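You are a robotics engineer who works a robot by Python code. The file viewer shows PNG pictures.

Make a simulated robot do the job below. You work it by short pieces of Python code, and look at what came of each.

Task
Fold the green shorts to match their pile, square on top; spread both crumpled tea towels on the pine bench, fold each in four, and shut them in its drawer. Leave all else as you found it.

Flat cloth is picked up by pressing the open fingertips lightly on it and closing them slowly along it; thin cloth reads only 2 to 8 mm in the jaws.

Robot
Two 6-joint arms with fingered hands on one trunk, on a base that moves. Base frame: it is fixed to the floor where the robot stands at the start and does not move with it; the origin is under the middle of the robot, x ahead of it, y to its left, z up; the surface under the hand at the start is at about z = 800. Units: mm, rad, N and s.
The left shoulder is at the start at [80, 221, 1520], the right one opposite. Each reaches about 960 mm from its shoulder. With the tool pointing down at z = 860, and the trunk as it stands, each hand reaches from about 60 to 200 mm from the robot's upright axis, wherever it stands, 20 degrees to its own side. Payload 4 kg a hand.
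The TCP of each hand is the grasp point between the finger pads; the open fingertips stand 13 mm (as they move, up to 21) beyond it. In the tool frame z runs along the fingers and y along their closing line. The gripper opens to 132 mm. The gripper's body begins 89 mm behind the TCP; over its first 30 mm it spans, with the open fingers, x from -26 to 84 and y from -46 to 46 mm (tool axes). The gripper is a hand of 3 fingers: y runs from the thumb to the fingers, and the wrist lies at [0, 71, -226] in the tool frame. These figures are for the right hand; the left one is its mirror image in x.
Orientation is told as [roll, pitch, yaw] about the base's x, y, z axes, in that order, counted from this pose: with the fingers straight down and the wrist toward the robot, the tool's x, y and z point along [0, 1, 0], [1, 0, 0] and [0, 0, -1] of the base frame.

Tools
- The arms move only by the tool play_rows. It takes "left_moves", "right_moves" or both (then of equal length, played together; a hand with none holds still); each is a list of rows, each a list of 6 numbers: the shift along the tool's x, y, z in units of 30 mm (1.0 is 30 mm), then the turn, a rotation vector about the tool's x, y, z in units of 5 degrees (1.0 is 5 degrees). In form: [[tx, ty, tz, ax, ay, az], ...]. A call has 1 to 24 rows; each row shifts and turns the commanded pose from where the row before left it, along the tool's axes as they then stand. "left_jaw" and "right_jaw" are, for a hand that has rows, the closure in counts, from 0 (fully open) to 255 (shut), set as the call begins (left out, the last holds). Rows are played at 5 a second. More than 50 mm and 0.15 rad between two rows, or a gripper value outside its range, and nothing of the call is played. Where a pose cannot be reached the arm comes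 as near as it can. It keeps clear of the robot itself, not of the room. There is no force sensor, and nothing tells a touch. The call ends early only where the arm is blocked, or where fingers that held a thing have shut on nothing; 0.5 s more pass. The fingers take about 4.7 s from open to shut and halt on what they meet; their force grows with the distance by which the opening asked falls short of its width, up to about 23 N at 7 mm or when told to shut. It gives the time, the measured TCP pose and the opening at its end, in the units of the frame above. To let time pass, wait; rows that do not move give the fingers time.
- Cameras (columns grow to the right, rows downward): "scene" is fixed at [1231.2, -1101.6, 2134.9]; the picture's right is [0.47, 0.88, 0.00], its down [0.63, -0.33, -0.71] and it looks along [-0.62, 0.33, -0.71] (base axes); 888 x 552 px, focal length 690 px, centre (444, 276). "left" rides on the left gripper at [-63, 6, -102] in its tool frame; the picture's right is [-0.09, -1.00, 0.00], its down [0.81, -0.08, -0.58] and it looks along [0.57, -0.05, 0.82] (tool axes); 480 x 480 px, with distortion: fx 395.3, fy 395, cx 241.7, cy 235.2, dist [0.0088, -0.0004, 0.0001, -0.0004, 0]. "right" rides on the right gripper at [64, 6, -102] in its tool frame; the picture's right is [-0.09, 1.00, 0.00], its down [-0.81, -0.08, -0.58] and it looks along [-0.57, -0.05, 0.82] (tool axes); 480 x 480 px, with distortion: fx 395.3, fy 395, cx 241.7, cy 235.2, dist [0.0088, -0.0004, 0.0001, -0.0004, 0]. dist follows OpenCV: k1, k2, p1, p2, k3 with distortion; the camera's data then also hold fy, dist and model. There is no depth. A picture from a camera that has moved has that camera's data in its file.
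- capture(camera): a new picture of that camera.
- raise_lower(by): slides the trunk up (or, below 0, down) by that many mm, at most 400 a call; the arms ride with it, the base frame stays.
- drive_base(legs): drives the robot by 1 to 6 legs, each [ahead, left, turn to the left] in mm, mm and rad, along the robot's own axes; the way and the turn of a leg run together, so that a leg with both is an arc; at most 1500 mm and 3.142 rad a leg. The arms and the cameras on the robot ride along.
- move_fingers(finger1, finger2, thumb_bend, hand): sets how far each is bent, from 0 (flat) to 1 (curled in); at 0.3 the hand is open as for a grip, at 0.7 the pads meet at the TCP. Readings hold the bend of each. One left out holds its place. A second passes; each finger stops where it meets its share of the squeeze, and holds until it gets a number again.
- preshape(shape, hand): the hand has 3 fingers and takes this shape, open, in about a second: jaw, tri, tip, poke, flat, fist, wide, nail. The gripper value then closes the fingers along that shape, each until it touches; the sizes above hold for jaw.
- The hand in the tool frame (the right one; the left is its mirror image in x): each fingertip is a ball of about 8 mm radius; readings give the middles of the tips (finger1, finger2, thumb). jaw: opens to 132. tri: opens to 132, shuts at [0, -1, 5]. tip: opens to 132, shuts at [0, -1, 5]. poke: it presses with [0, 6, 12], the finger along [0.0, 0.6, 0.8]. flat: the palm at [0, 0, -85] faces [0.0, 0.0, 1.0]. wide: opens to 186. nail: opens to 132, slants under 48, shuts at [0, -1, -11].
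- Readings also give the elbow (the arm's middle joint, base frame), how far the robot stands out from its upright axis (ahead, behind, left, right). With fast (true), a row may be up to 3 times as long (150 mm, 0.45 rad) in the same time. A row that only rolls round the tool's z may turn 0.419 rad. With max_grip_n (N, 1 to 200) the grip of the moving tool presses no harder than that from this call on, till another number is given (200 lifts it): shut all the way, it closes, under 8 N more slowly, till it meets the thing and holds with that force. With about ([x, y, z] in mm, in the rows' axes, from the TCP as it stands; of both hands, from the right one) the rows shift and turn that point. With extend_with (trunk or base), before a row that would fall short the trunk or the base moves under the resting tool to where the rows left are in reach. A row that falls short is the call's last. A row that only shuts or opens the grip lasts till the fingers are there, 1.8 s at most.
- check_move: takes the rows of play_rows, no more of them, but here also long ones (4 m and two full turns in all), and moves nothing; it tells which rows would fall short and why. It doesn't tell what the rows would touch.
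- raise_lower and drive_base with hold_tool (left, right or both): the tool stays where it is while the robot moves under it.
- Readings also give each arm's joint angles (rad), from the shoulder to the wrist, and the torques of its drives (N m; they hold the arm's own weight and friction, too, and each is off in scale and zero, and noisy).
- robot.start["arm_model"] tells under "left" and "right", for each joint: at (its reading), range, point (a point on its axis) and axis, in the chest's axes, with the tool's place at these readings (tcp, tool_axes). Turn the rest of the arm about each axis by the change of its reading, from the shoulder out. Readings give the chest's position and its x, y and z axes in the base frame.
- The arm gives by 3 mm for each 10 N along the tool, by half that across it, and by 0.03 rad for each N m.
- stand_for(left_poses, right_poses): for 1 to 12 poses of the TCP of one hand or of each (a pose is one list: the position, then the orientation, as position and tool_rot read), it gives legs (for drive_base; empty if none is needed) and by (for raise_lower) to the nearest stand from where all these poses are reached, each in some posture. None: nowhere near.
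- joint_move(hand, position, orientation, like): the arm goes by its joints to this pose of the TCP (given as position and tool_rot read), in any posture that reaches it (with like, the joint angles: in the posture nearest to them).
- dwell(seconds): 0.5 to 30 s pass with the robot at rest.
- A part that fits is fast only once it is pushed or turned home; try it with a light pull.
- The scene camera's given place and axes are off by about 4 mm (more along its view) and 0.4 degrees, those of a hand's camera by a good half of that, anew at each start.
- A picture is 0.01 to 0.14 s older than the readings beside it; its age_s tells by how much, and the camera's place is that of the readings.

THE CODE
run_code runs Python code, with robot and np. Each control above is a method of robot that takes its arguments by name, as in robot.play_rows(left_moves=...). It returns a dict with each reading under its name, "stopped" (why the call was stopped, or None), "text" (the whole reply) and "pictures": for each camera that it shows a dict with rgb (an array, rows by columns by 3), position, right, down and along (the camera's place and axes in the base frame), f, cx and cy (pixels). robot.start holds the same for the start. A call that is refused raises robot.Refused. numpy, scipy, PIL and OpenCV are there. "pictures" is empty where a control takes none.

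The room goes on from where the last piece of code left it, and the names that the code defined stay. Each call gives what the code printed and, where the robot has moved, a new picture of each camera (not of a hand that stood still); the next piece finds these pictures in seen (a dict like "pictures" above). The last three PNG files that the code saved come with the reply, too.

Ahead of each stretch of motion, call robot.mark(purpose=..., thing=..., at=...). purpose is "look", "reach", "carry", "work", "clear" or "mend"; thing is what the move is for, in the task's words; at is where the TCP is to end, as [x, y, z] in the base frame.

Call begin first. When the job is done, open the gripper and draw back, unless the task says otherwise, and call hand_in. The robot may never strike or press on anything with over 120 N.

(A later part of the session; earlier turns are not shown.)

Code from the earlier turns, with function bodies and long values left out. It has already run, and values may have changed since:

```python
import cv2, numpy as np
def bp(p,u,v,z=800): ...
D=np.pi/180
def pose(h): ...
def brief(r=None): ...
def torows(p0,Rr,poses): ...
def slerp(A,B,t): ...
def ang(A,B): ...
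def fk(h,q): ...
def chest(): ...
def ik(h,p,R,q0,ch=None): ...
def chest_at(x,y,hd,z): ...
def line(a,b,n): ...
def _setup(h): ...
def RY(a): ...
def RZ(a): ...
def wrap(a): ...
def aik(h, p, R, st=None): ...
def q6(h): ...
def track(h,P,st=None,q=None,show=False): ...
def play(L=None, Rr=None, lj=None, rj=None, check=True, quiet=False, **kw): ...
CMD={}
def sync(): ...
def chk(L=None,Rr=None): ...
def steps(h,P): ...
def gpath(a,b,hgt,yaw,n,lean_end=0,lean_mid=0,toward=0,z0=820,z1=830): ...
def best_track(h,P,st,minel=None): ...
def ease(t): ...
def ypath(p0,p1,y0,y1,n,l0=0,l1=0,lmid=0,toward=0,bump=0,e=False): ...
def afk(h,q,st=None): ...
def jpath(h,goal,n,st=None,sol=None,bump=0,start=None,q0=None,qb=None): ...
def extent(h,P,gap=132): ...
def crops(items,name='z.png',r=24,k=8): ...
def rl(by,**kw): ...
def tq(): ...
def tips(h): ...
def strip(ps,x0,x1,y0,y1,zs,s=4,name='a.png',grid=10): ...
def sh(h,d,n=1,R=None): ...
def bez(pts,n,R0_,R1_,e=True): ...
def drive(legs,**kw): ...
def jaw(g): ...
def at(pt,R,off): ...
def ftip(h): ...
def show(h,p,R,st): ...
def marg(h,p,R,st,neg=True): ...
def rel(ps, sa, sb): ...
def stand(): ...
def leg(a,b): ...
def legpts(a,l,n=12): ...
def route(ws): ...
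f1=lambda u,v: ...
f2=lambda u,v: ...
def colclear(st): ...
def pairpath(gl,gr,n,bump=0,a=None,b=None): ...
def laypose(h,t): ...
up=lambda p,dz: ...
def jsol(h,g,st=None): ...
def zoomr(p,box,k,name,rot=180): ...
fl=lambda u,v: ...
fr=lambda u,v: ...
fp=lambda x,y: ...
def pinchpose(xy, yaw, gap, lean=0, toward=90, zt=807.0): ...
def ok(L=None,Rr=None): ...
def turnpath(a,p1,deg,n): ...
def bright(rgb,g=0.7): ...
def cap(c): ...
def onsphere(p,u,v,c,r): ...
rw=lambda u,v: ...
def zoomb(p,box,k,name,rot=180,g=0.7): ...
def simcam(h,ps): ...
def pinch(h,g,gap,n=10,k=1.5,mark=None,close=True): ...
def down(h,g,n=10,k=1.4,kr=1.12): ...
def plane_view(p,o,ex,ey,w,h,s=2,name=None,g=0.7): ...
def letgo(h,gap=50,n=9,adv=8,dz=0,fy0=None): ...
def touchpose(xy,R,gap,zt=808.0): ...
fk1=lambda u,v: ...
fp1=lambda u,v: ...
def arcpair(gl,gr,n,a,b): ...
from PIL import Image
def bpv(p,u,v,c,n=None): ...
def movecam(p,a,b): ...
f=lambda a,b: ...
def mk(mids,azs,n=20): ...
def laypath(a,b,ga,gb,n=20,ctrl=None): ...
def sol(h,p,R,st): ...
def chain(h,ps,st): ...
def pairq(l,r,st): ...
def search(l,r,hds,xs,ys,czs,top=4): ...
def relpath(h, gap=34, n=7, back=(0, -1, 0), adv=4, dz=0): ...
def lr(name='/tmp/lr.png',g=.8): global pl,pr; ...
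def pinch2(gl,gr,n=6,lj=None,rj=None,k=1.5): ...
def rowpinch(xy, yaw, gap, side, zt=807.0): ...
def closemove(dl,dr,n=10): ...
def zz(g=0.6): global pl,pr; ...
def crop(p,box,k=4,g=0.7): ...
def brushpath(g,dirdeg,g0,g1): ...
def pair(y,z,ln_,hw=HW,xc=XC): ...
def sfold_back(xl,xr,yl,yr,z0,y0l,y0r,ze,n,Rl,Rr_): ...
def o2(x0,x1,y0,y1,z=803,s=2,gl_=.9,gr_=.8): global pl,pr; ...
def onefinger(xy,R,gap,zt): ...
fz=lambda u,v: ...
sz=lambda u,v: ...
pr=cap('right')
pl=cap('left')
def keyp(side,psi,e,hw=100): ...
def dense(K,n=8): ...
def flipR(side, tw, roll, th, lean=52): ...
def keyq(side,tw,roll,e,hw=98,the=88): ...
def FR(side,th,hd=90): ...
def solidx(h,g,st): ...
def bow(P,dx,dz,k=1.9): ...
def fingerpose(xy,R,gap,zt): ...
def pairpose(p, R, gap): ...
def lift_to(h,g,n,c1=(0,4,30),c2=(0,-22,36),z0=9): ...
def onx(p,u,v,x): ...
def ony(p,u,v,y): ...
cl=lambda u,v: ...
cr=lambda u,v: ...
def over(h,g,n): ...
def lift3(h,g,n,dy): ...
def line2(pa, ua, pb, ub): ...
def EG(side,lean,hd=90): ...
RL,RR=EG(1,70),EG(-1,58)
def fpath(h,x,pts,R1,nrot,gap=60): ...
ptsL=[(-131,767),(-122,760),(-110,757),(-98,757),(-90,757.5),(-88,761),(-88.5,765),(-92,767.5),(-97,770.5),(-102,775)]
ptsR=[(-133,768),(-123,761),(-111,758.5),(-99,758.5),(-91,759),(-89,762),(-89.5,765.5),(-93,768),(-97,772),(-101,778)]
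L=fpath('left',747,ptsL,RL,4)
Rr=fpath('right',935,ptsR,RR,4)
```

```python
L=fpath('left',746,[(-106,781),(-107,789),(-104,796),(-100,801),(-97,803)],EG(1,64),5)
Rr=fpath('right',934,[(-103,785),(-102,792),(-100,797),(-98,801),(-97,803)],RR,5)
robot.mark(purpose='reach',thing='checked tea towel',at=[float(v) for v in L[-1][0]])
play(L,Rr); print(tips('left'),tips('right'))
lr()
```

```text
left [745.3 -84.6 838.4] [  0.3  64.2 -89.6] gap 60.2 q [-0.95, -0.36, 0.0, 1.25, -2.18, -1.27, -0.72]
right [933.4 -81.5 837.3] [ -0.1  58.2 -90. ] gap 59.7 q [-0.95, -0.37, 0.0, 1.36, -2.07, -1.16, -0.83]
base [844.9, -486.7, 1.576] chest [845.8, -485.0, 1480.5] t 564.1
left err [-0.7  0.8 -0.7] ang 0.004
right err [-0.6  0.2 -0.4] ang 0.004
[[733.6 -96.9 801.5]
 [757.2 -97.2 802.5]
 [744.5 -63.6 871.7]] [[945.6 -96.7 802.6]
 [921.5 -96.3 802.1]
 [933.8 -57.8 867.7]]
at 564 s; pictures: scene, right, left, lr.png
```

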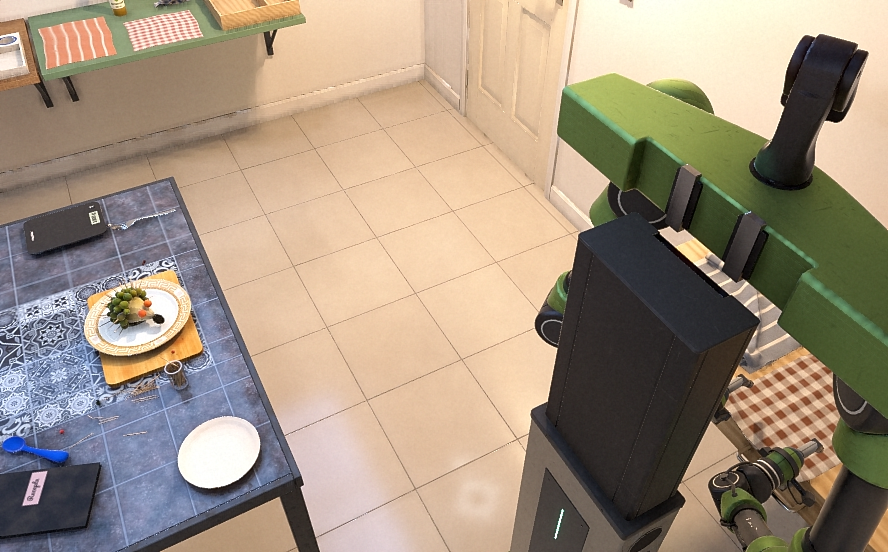

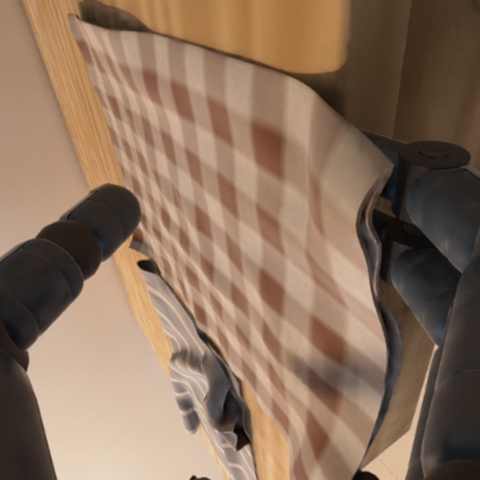

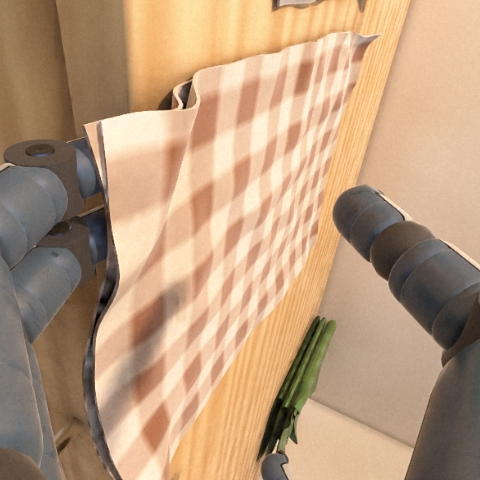

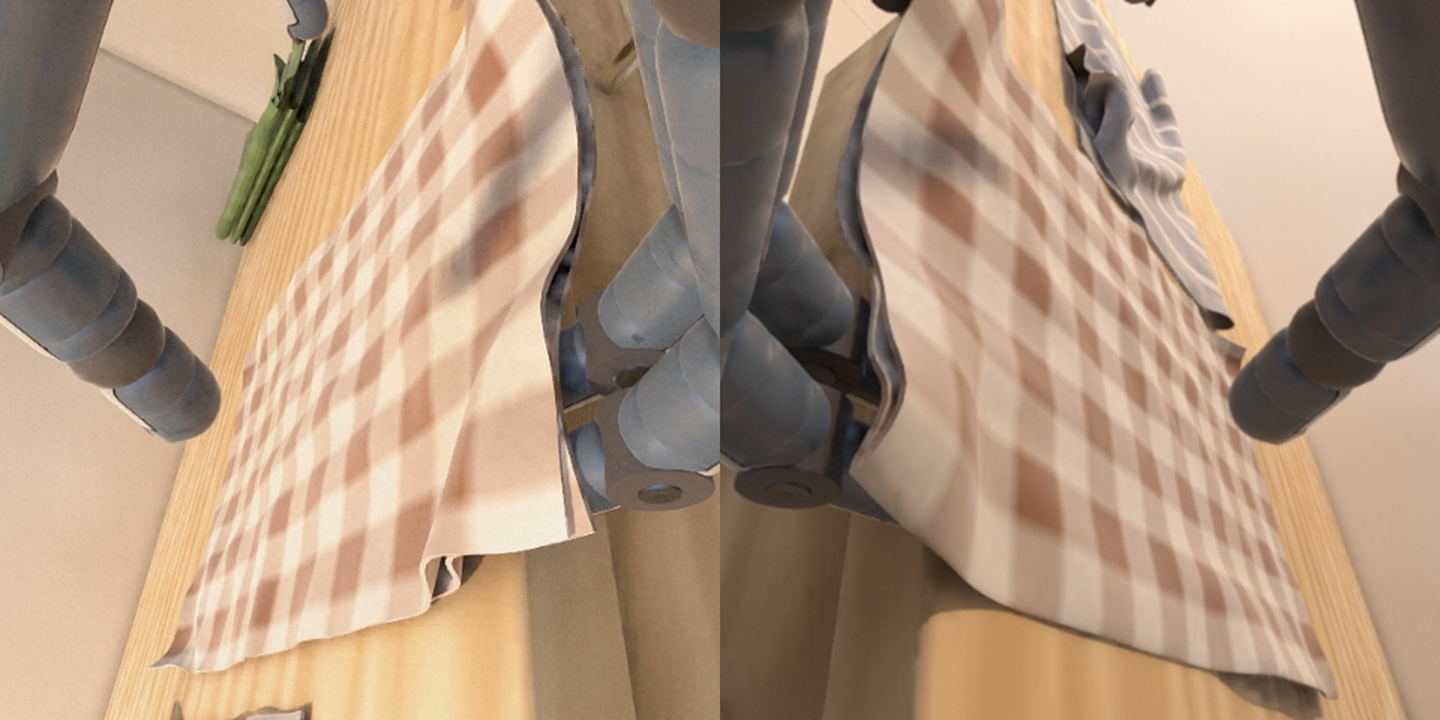

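```python
def closeon(h,gap,d=(0,0,0),n=11,hold=2):
    p,R=CMD[h]; y=R[:,1]
    return [(p+y*(gap/2)*min(1,(i+1)/n)+np.array(d,float)*min(1,(i+1)/(n*0.6)),R) for i in range(n+hold)]
L=closeon('left',60,(0,-5,1)); Rr=closeon('right',60,(0,-4,1))
robot.mark(purpose='reach',thing='checked tea towel',at=[float(v) for v in L[-1][0]])
play(L,Rr,lj=255,rj=255); print(tips('left'),tips('right'))
lr()
```

```text
left [ 746.4 -101.8  812.9] [  0.5  64.2 -89.5] gap 0.0 q [-1.05, -0.31, 0.0, 1.12, -2.12, -1.39, -0.68]
right [ 932.9 -101.1  813.2] [ -0.1  58.2 -89.9] gap 0.0 q [-1.06, -0.35, 0.0, 1.24, -2.02, -1.28, -0.79]
base [844.9, -486.7, 1.576] chest [845.9, -484.9, 1480.5] t 567.3
left err [ 0.4  1.8 -0.2] ang 0.005
right err [-1.1  0.5 -0. ] ang 0.005
[[734.7 -98.8 807.1]
 [758.7 -98.  807.2]
 [746.2 -95.1 817.3]] [[ 945.  -100.   806.3]
 [ 920.7  -97.2  805.7]
 [ 933.2  -93.1  817. ]]
at 568 s; pictures: scene, right, left, lr.png
```

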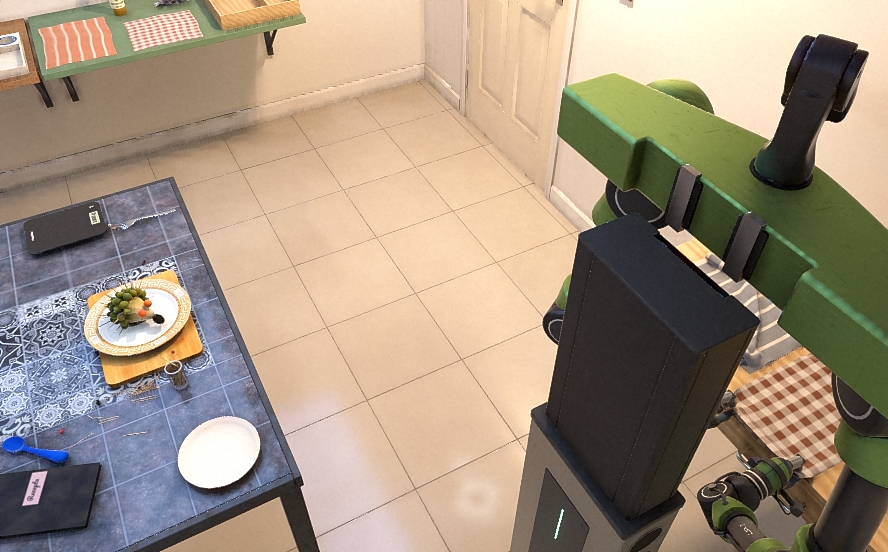

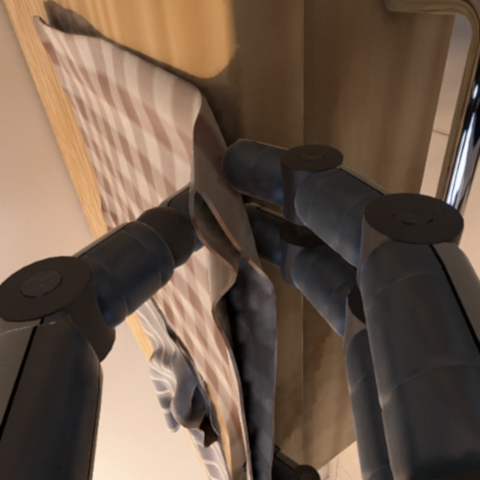

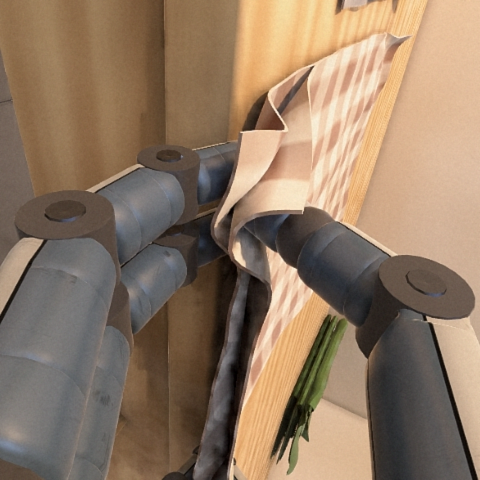

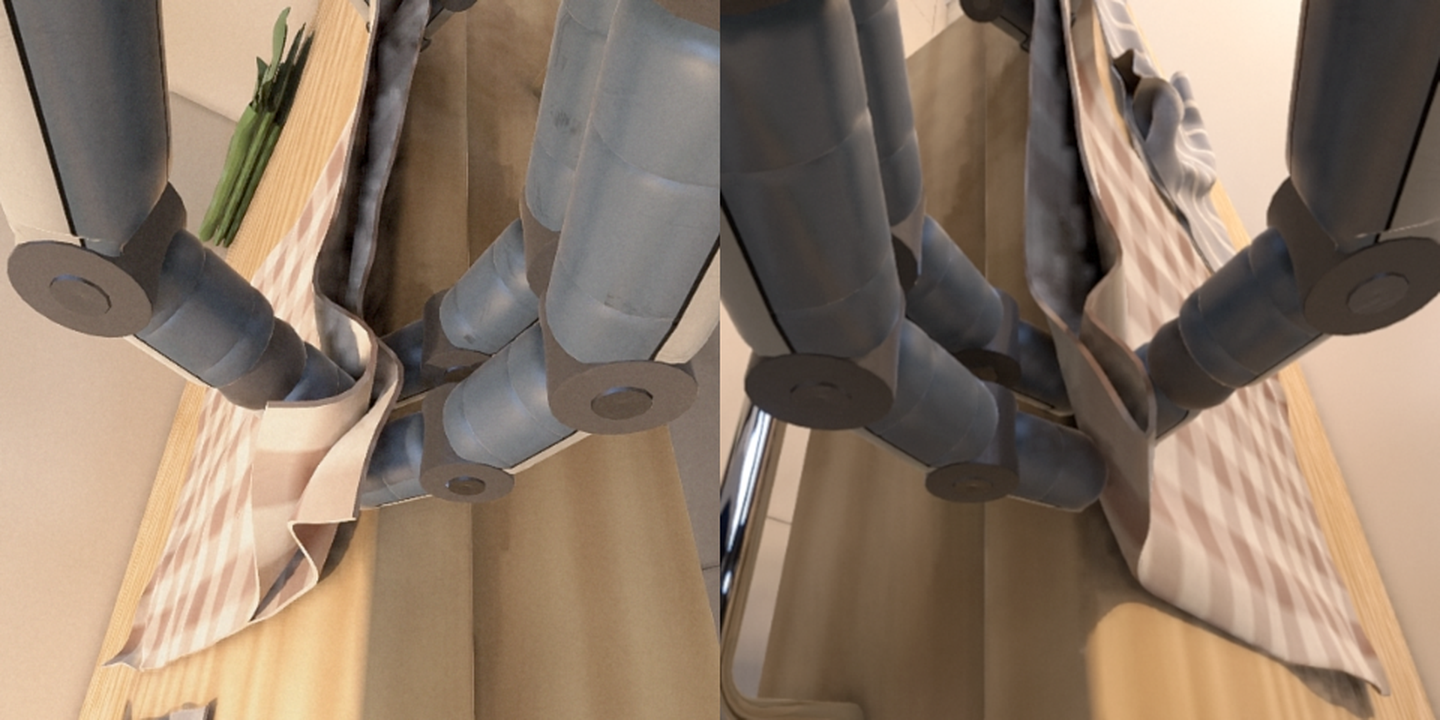

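```python
GO=[0,0,6]
def gp(x,y,z,R): return at([x,y,z],R,GO)
gL=gp(747,-128,992,FR(1,24)); gR=gp(934,-128,992,FR(-1,24))
L=bez([CMD['left'][0],[746,-128,880],gL[0]],16,CMD['left'][1],gL[1]); Rr=bez([CMD['right'][0],[933,-128,880],gR[0]],16,CMD['right'][1],gR[1])
print(steps('left',L),track('left',L),track('right',Rr),pairq(gL,gR,stand()))
if ok(L,Rr):
    robot.mark(purpose='work',thing='checked tea towel',at=[float(v) for v in gL[0]])
    play(L,Rr); lr()
    o2(660,1020,-140,200,z=803,s=2.4)
```

```text
(np.float64(14.958989541545742), np.float64(0.04079760015698755)) (np.float64(0.22647491691390753), np.float64(0.10547525531644064), array([-0.8, -0.6,  2.3, -0.9, -0.9, -2. ])) (np.float64(0.2345827332343755), np.float64(0.08793515136617502), array([-0.8, -0.6,  2.3, -0.9, -0.9, -1.9])) (np.float64(0.22647491691390753), np.float64(0.2345827332343764), np.float64(216.8302128460566))
left [ 746.4 -130.4  995.8] [  9.   27.1 -84.3] gap 0.0 q [-0.76, -0.64, 0.0, 2.34, -0.92, -0.88, -1.96]
right [ 932.4 -131.2  996.8] [ -8.8  26.8 -95.4] gap 0.0 q [-0.82, -0.62, 0.0, 2.33, -0.94, -0.94, -1.94]
base [844.9, -486.7, 1.576] chest [845.7, -485.4, 1480.5] t 575.8
left err [ 0.1  0.4 -1.5] ang 0.002
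right err [-2.3 -0.4 -0.5] ang 0.006
at 576 s; pictures: scene, right, left, lr.png, o.png
```

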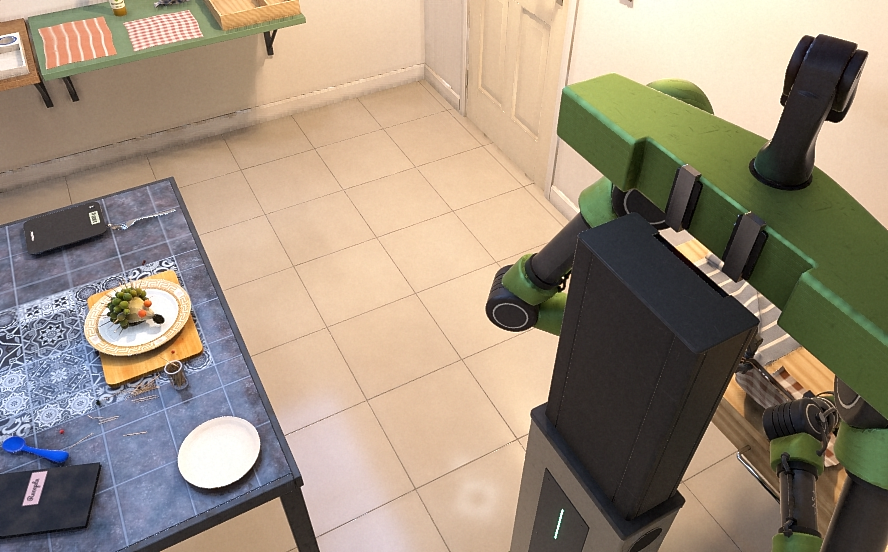

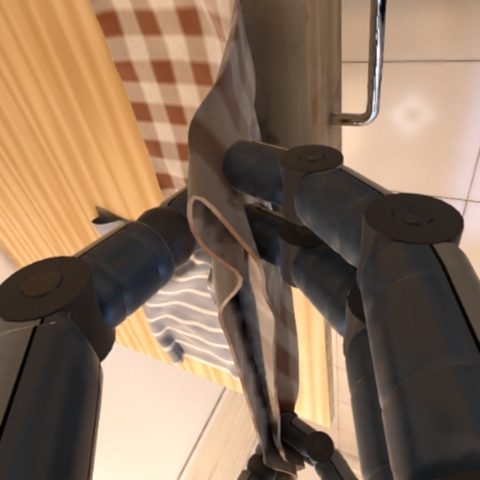

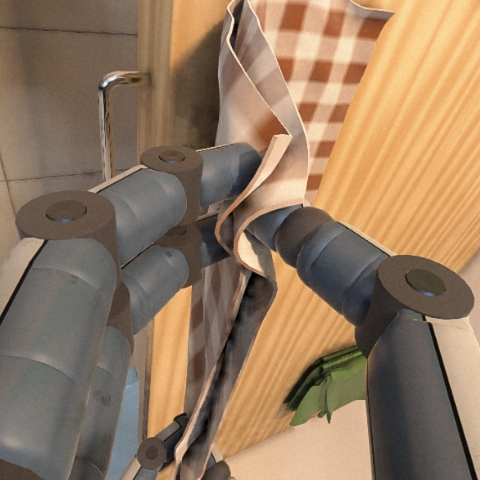

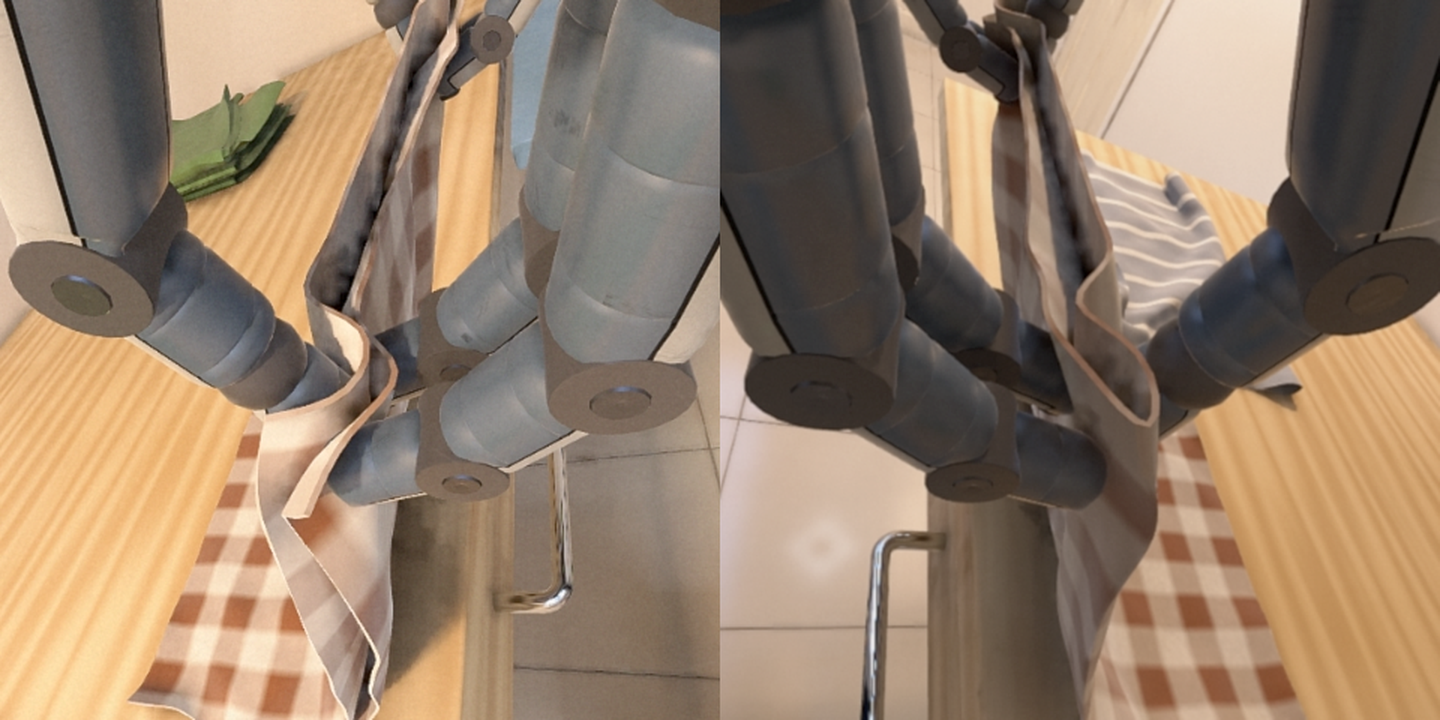

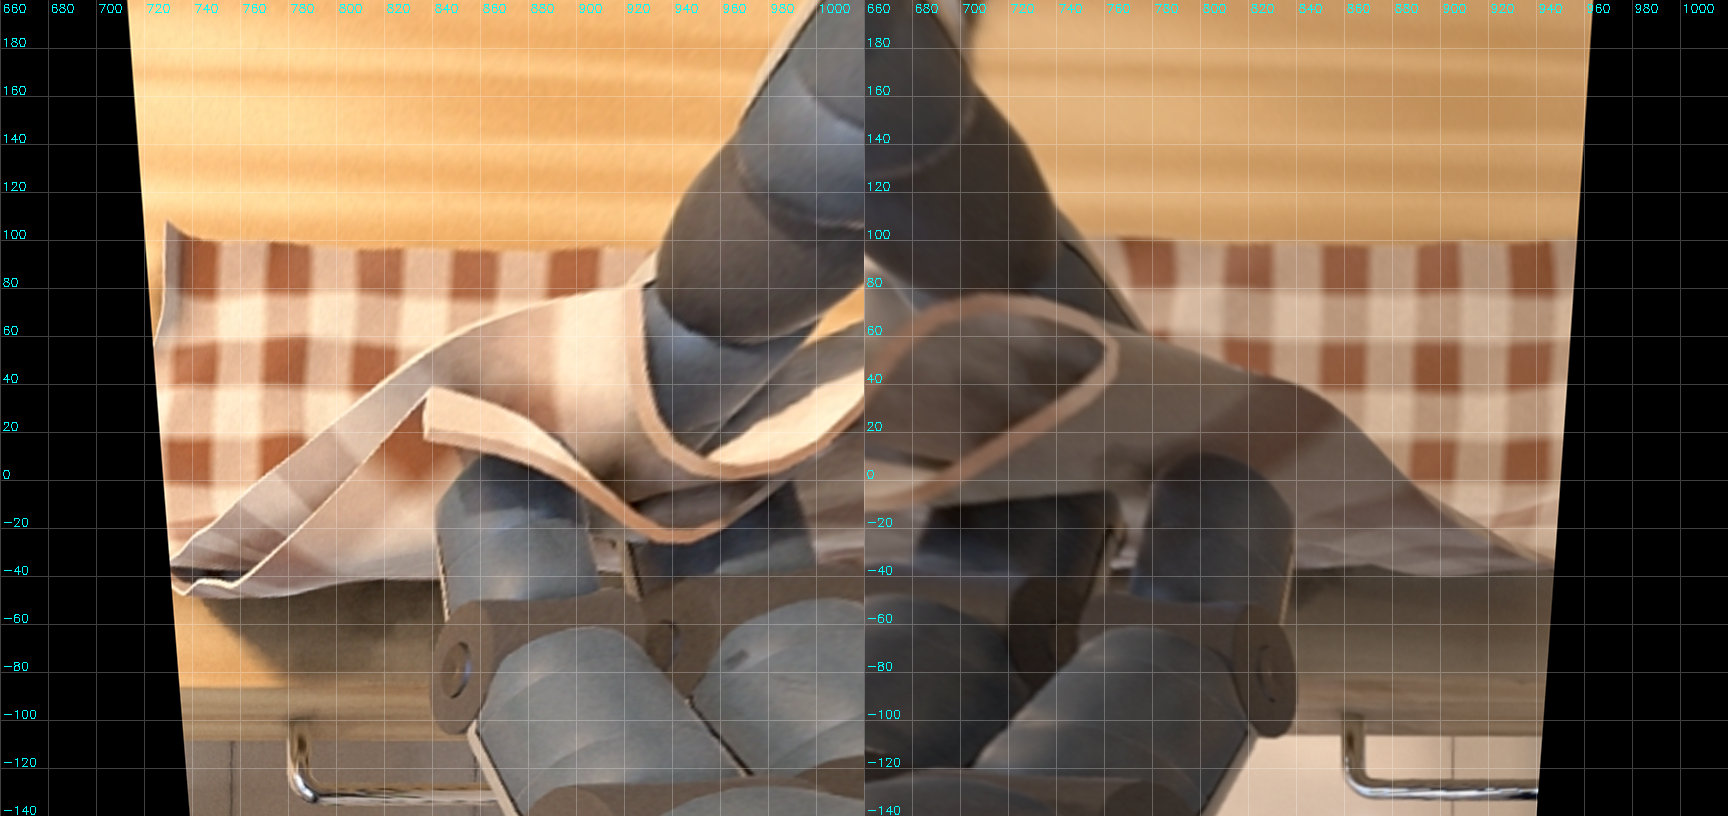

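```python
gL=gp(746,-138,1024,FR(1,32)); gR=gp(935,-138,1024,FR(-1,32))
L,Rr=pairpath(gL,gR,5)
print(track('left',L),track('right',Rr))
if ok(L,Rr):
    robot.mark(purpose='work',thing='checked tea towel',at=[float(v) for v in gL[0]])
    play(L,Rr)
    o2(660,1020,-140,200,z=803,s=2.4)
```

```text
(np.float64(0.09528619416287443), np.float64(0.08203321772391581), array([-0.7, -0.6,  2.5, -0.6, -1.1, -2.3])) (np.float64(0.10336493232385235), np.float64(0.07993062369246662), array([-0.7, -0.6,  2.5, -0.7, -1.1, -2.2]))
left [ 746.1 -139.1 1029. ] [  8.3  19.2 -84.8] gap 0.0 q [-0.69, -0.59, 0.0, 2.47, -0.65, -1.05, -2.26]
right [ 933.1 -140.5 1028.7] [ -7.9  19.2 -95.1] gap 0.0 q [-0.75, -0.57, 0.0, 2.46, -0.7, -1.1, -2.21]
base [844.9, -486.7, 1.576] chest [845.8, -485.3, 1480.5] t 577.4
left err [ 0.8  0.9 -0.6] ang 0.006
right err [-2.6 -0.5 -0.9] ang 0.004
at 578 s; pictures: scene, right, left, o.png
```

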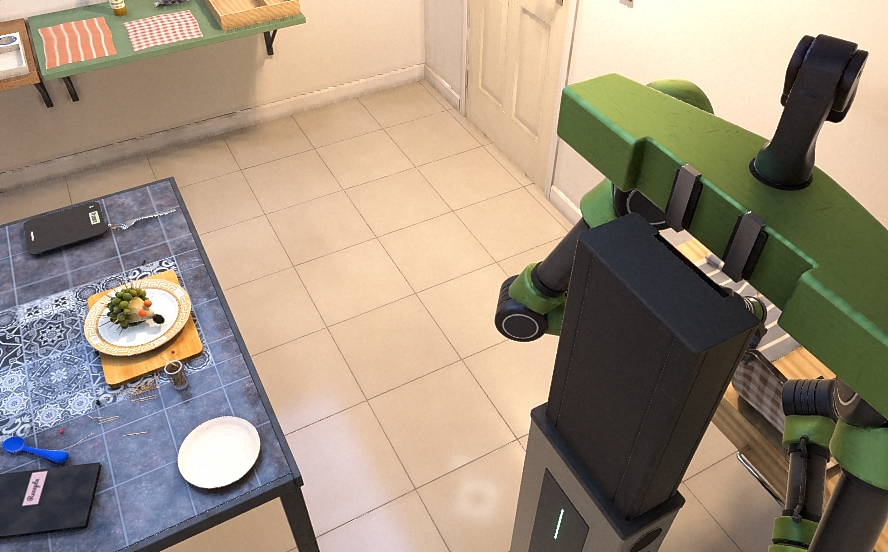

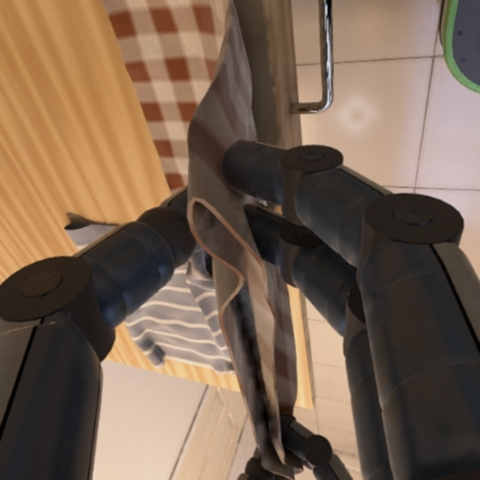

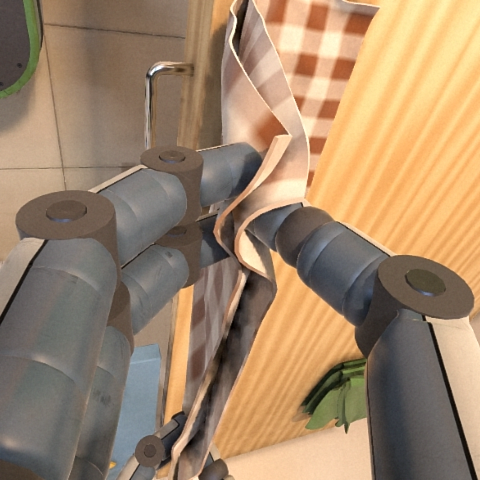

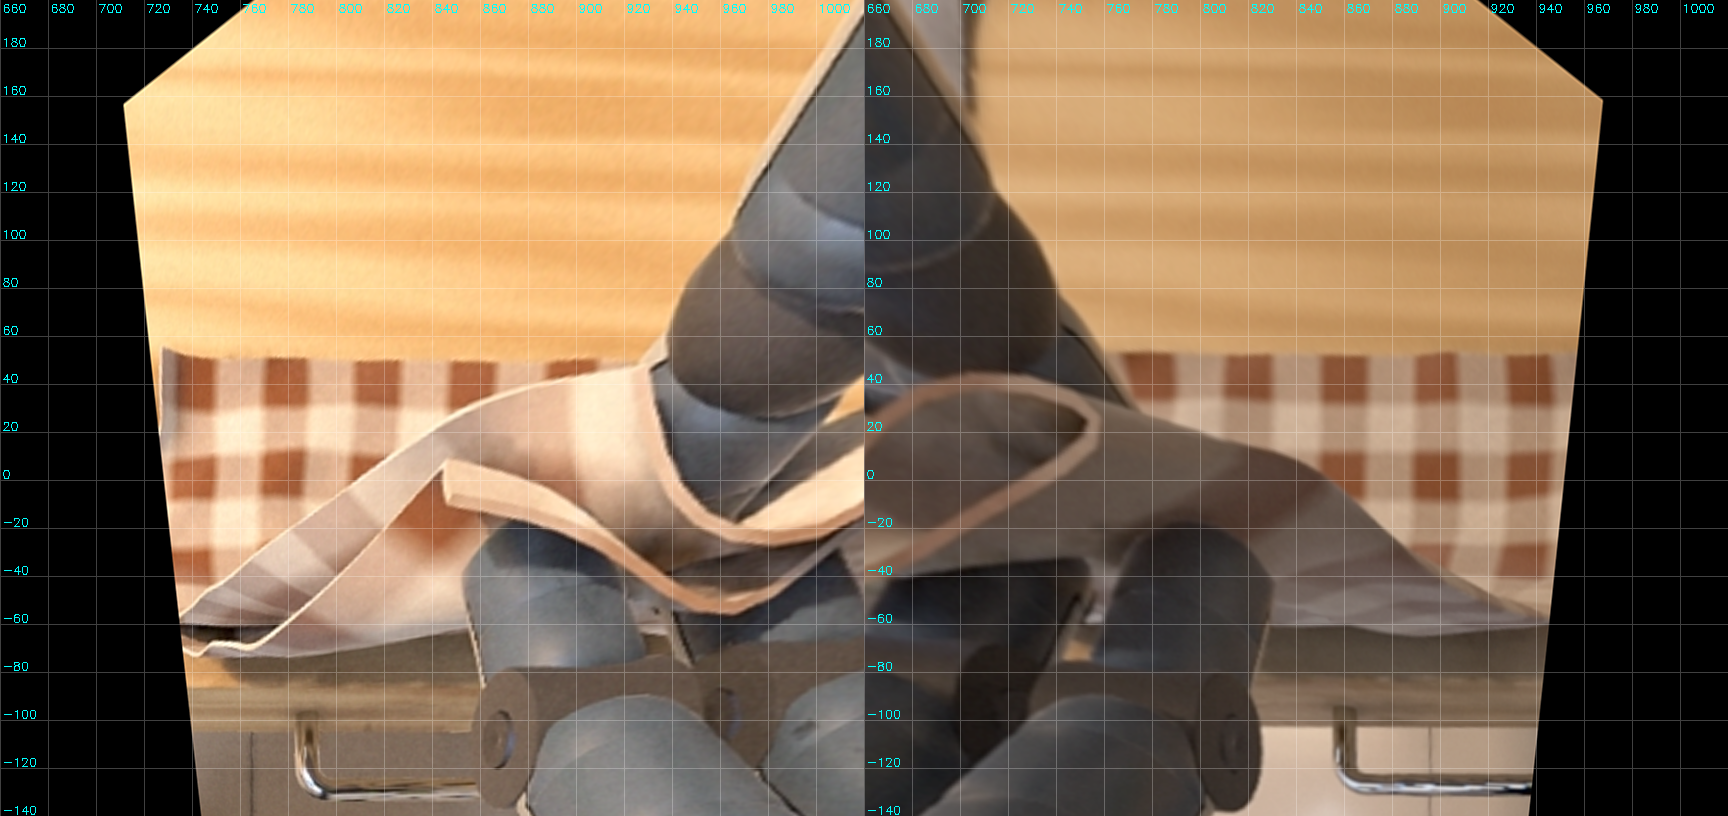

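```python
from scipy.interpolate import PchipInterpolator as PC
def flippath(keys,xl,xr,n,hd=90,org=None):
    # keys: (forward coordinate, z, th); even steps along the way
    K=np.array(keys,float); s=np.r_[0,np.cumsum(np.hypot(*np.diff(K[:,:2],axis=0).T)+1.0*np.abs(np.diff(K[:,2])))]; f=PC(s/s[-1],K)
    L=[];Rr=[]
    for i in range(1,n+1):
        t=i/n; y,z,th=f(0.6*t+0.4*ease(t))
        a,b=((xl,y),(xr,y)) if hd==90 else ((y,xl),(y,xr))
        L.append(gp(*a,z,FR(1,th,hd))); Rr.append(gp(*b,z,FR(-1,th,hd)))
    return L,Rr
L,Rr=flippath([(-138,1024,32),(-122,975,36),(-105,952,42),(-68,926,54),(-22,888,69),(12,850,82)],747,935,20)
print(steps('left',L),track('left',L),track('right',Rr),min(pairq(a,b,stand())[2] for a,b in zip(L,Rr)))
print(show('left',*gp(748,34,820,FR(1,88)),stand()),show('right',*gp(935,34,820,FR(-1,88)),stand()))
if ok(L,Rr):
    robot.mark(purpose='work',thing='checked tea towel',at=[748,34,820])
    play(L,Rr); lr()
    o2(660,1020,-160,140,z=804,s=2.4)
```

```text
(np.float64(12.992266310589889), np.float64(0.05951760773559687)) (np.float64(0.12900968860612894), np.float64(0.09750343385054938), array([-0.2,  0.3,  1.2, -0. , -1.4, -2.8])) (np.float64(0.13603173378644984), np.float64(0.09729043186634168), array([-0.2,  0.3,  1.2, -0. , -1.4, -2.8])) 217.8302128460566
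[([-0.2, 0.5, 0.8, 0.0, -1.3, -2.8], 0.19)] [([-0.2, 0.5, 0.8, 0.0, -1.3, -2.8], 0.21)]
left [747.3  17.2 854.1] [  3.6 -30.8 -84.5] gap 0.0 q [-0.22, 0.29, 0.0, 1.26, -0.0, -1.37, -2.79]
right [933.4  15.2 854.7] [ -3.3 -30.9 -95.7] gap 0.0 q [-0.24, 0.29, 0.0, 1.26, -0.01, -1.38, -2.77]
base [844.9, -486.7, 1.576] chest [845.8, -480.9, 1480.5] t 582.1
left err [ 1.   2.2 -1.1] ang 0.006
right err [-2.3  0.2 -0.5] ang 0.004
at 582 s; pictures: scene, right, left, lr.png, o.png
```

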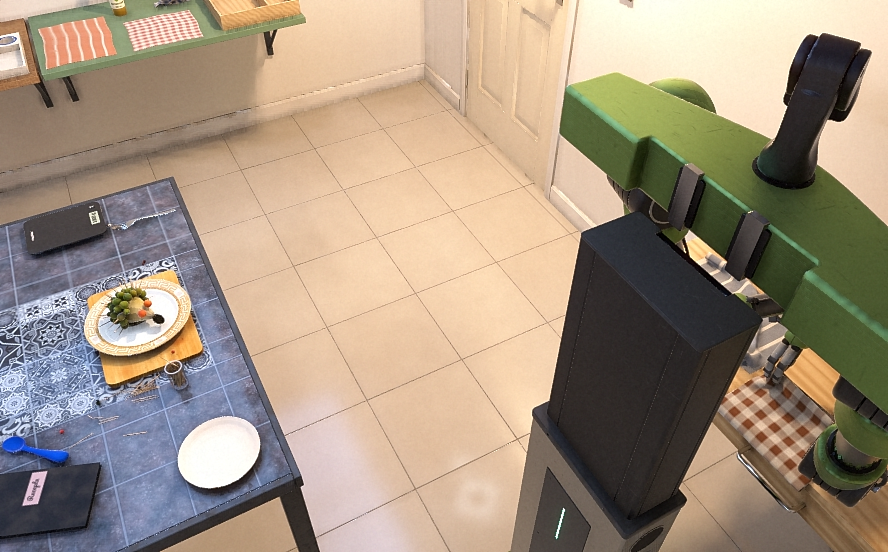

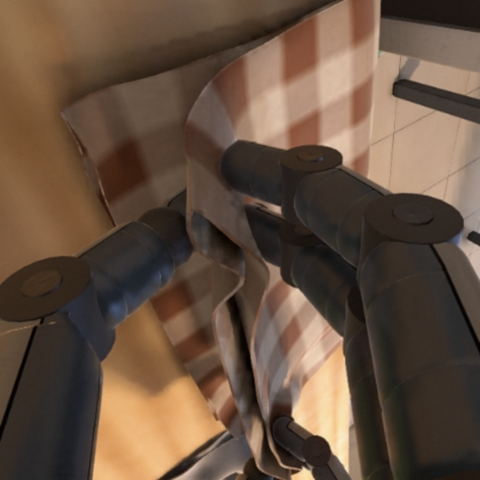

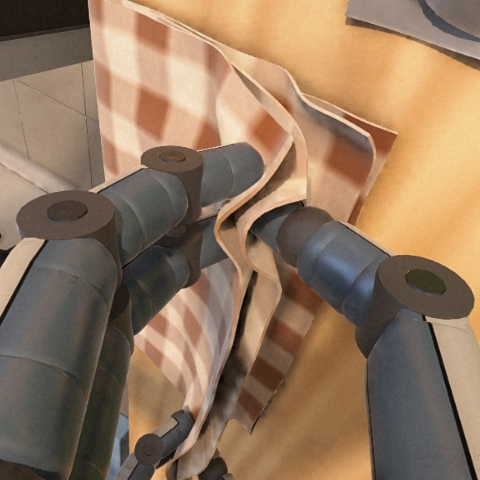

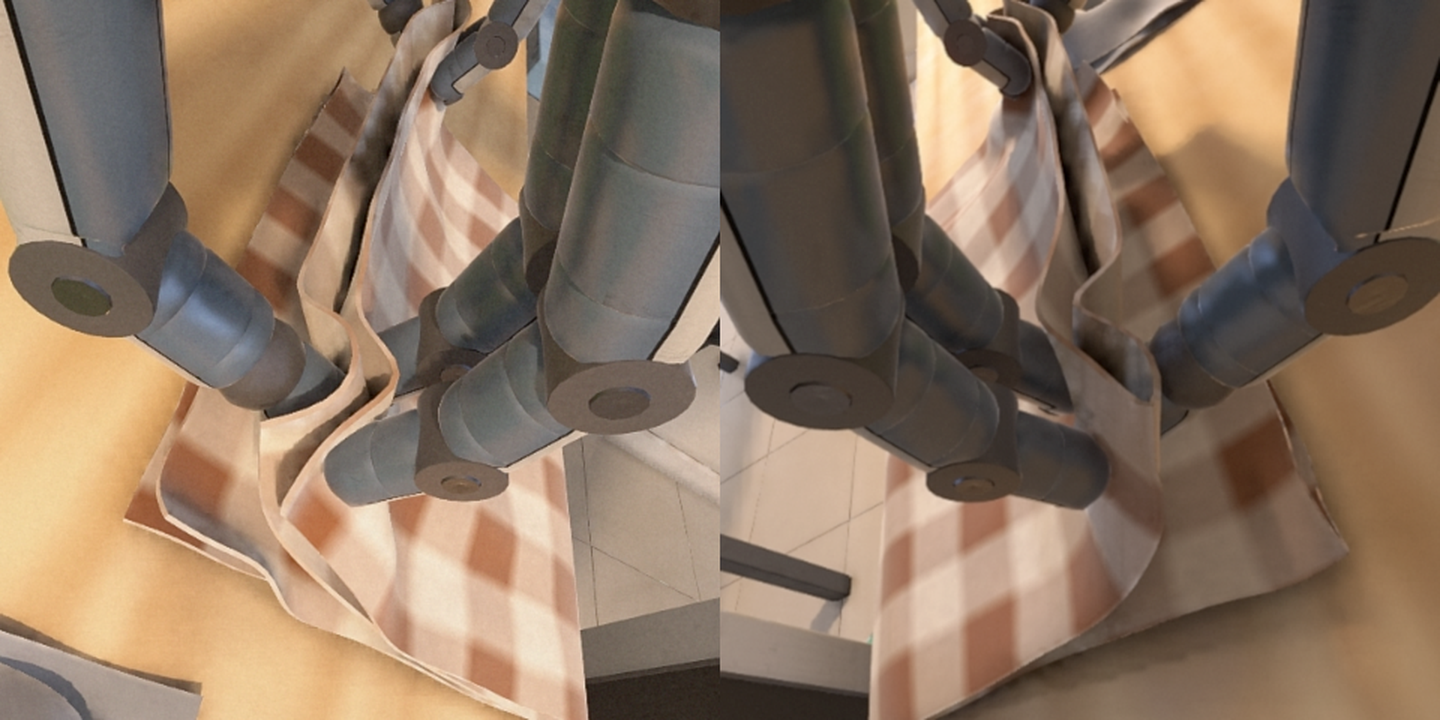

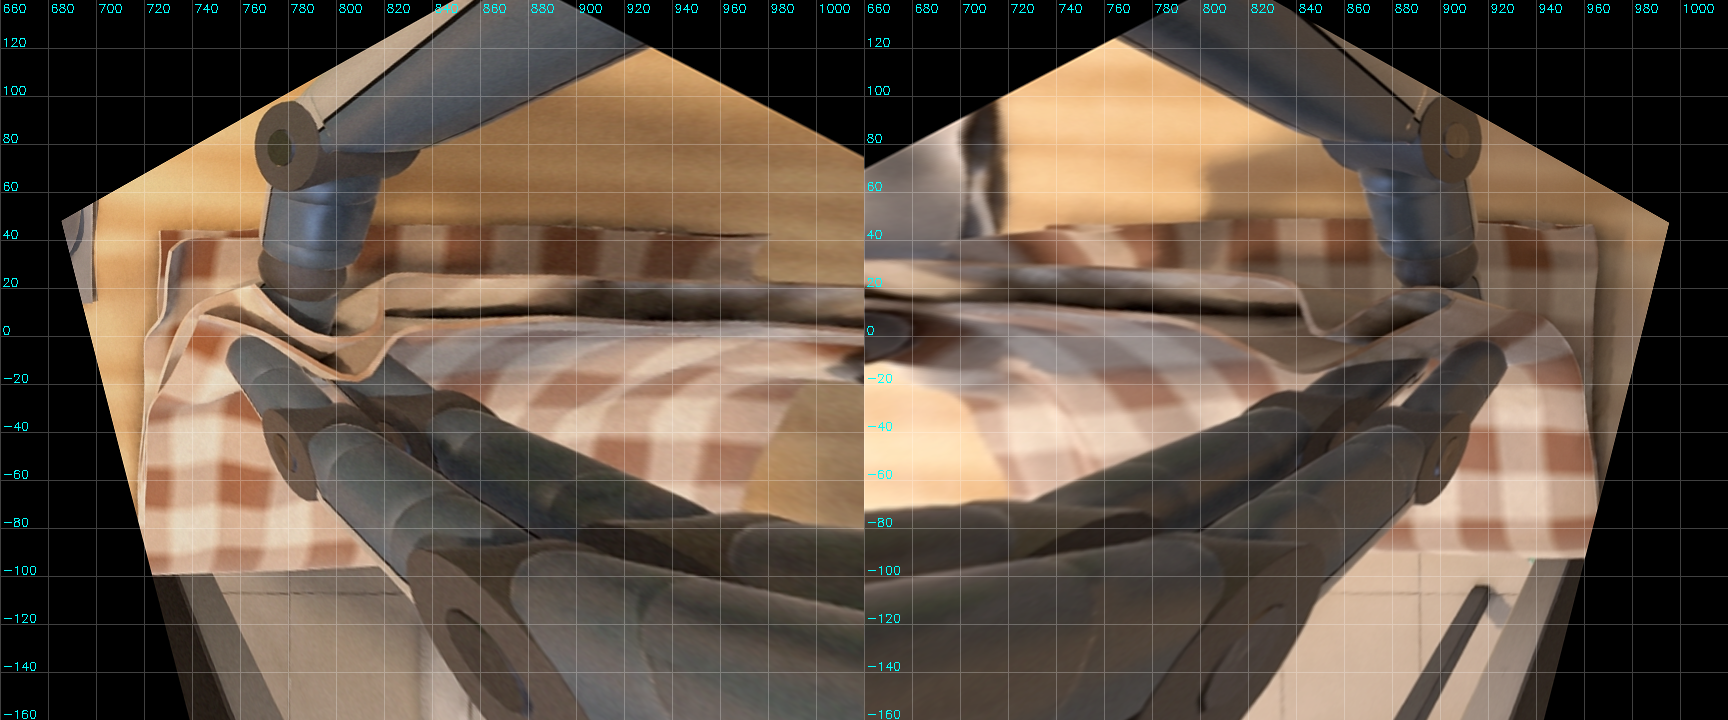

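```python
gL=gp(748.5,27,820,FR(1,88)); gR=gp(938,28,820,FR(-1,88))
L=down('left',gL,6,k=1.15); Rr=down('right',gR,6,k=1.15)
robot.mark(purpose='work',thing='checked tea towel',at=[float(v) for v in gL[0]])
play(L,Rr); print(tips('left'),tips('right')); lr()
o2(660,1020,-160,140,z=804,s=2.4)
```

```text
left [749.2  32.1 824.4] [  2.8 -36.6 -84.1] gap 0.0 q [-0.21, 0.45, 0.0, 0.91, 0.02, -1.29, -2.81]
right [936.3  31.3 824.4] [ -2.6 -36.9 -96.1] gap 0.0 q [-0.21, 0.45, 0.0, 0.91, 0.02, -1.29, -2.8]
base [844.9, -486.7, 1.576] chest [845.9, -481.4, 1480.5] t 583.9
left err [ 1.4  1.6 -0.4] ang 0.005
right err [-2.4 -0.2 -0.4] ang 0.005
[[738.   26.5 821.8]
 [762.   29.7 822.6]
 [749.3  34.4 816. ]] [[947.3  22.8 823.6]
 [923.1  25.2 821.6]
 [936.7  34.4 816.1]]
at 584 s; pictures: scene, right, left, lr.png, o.png
```

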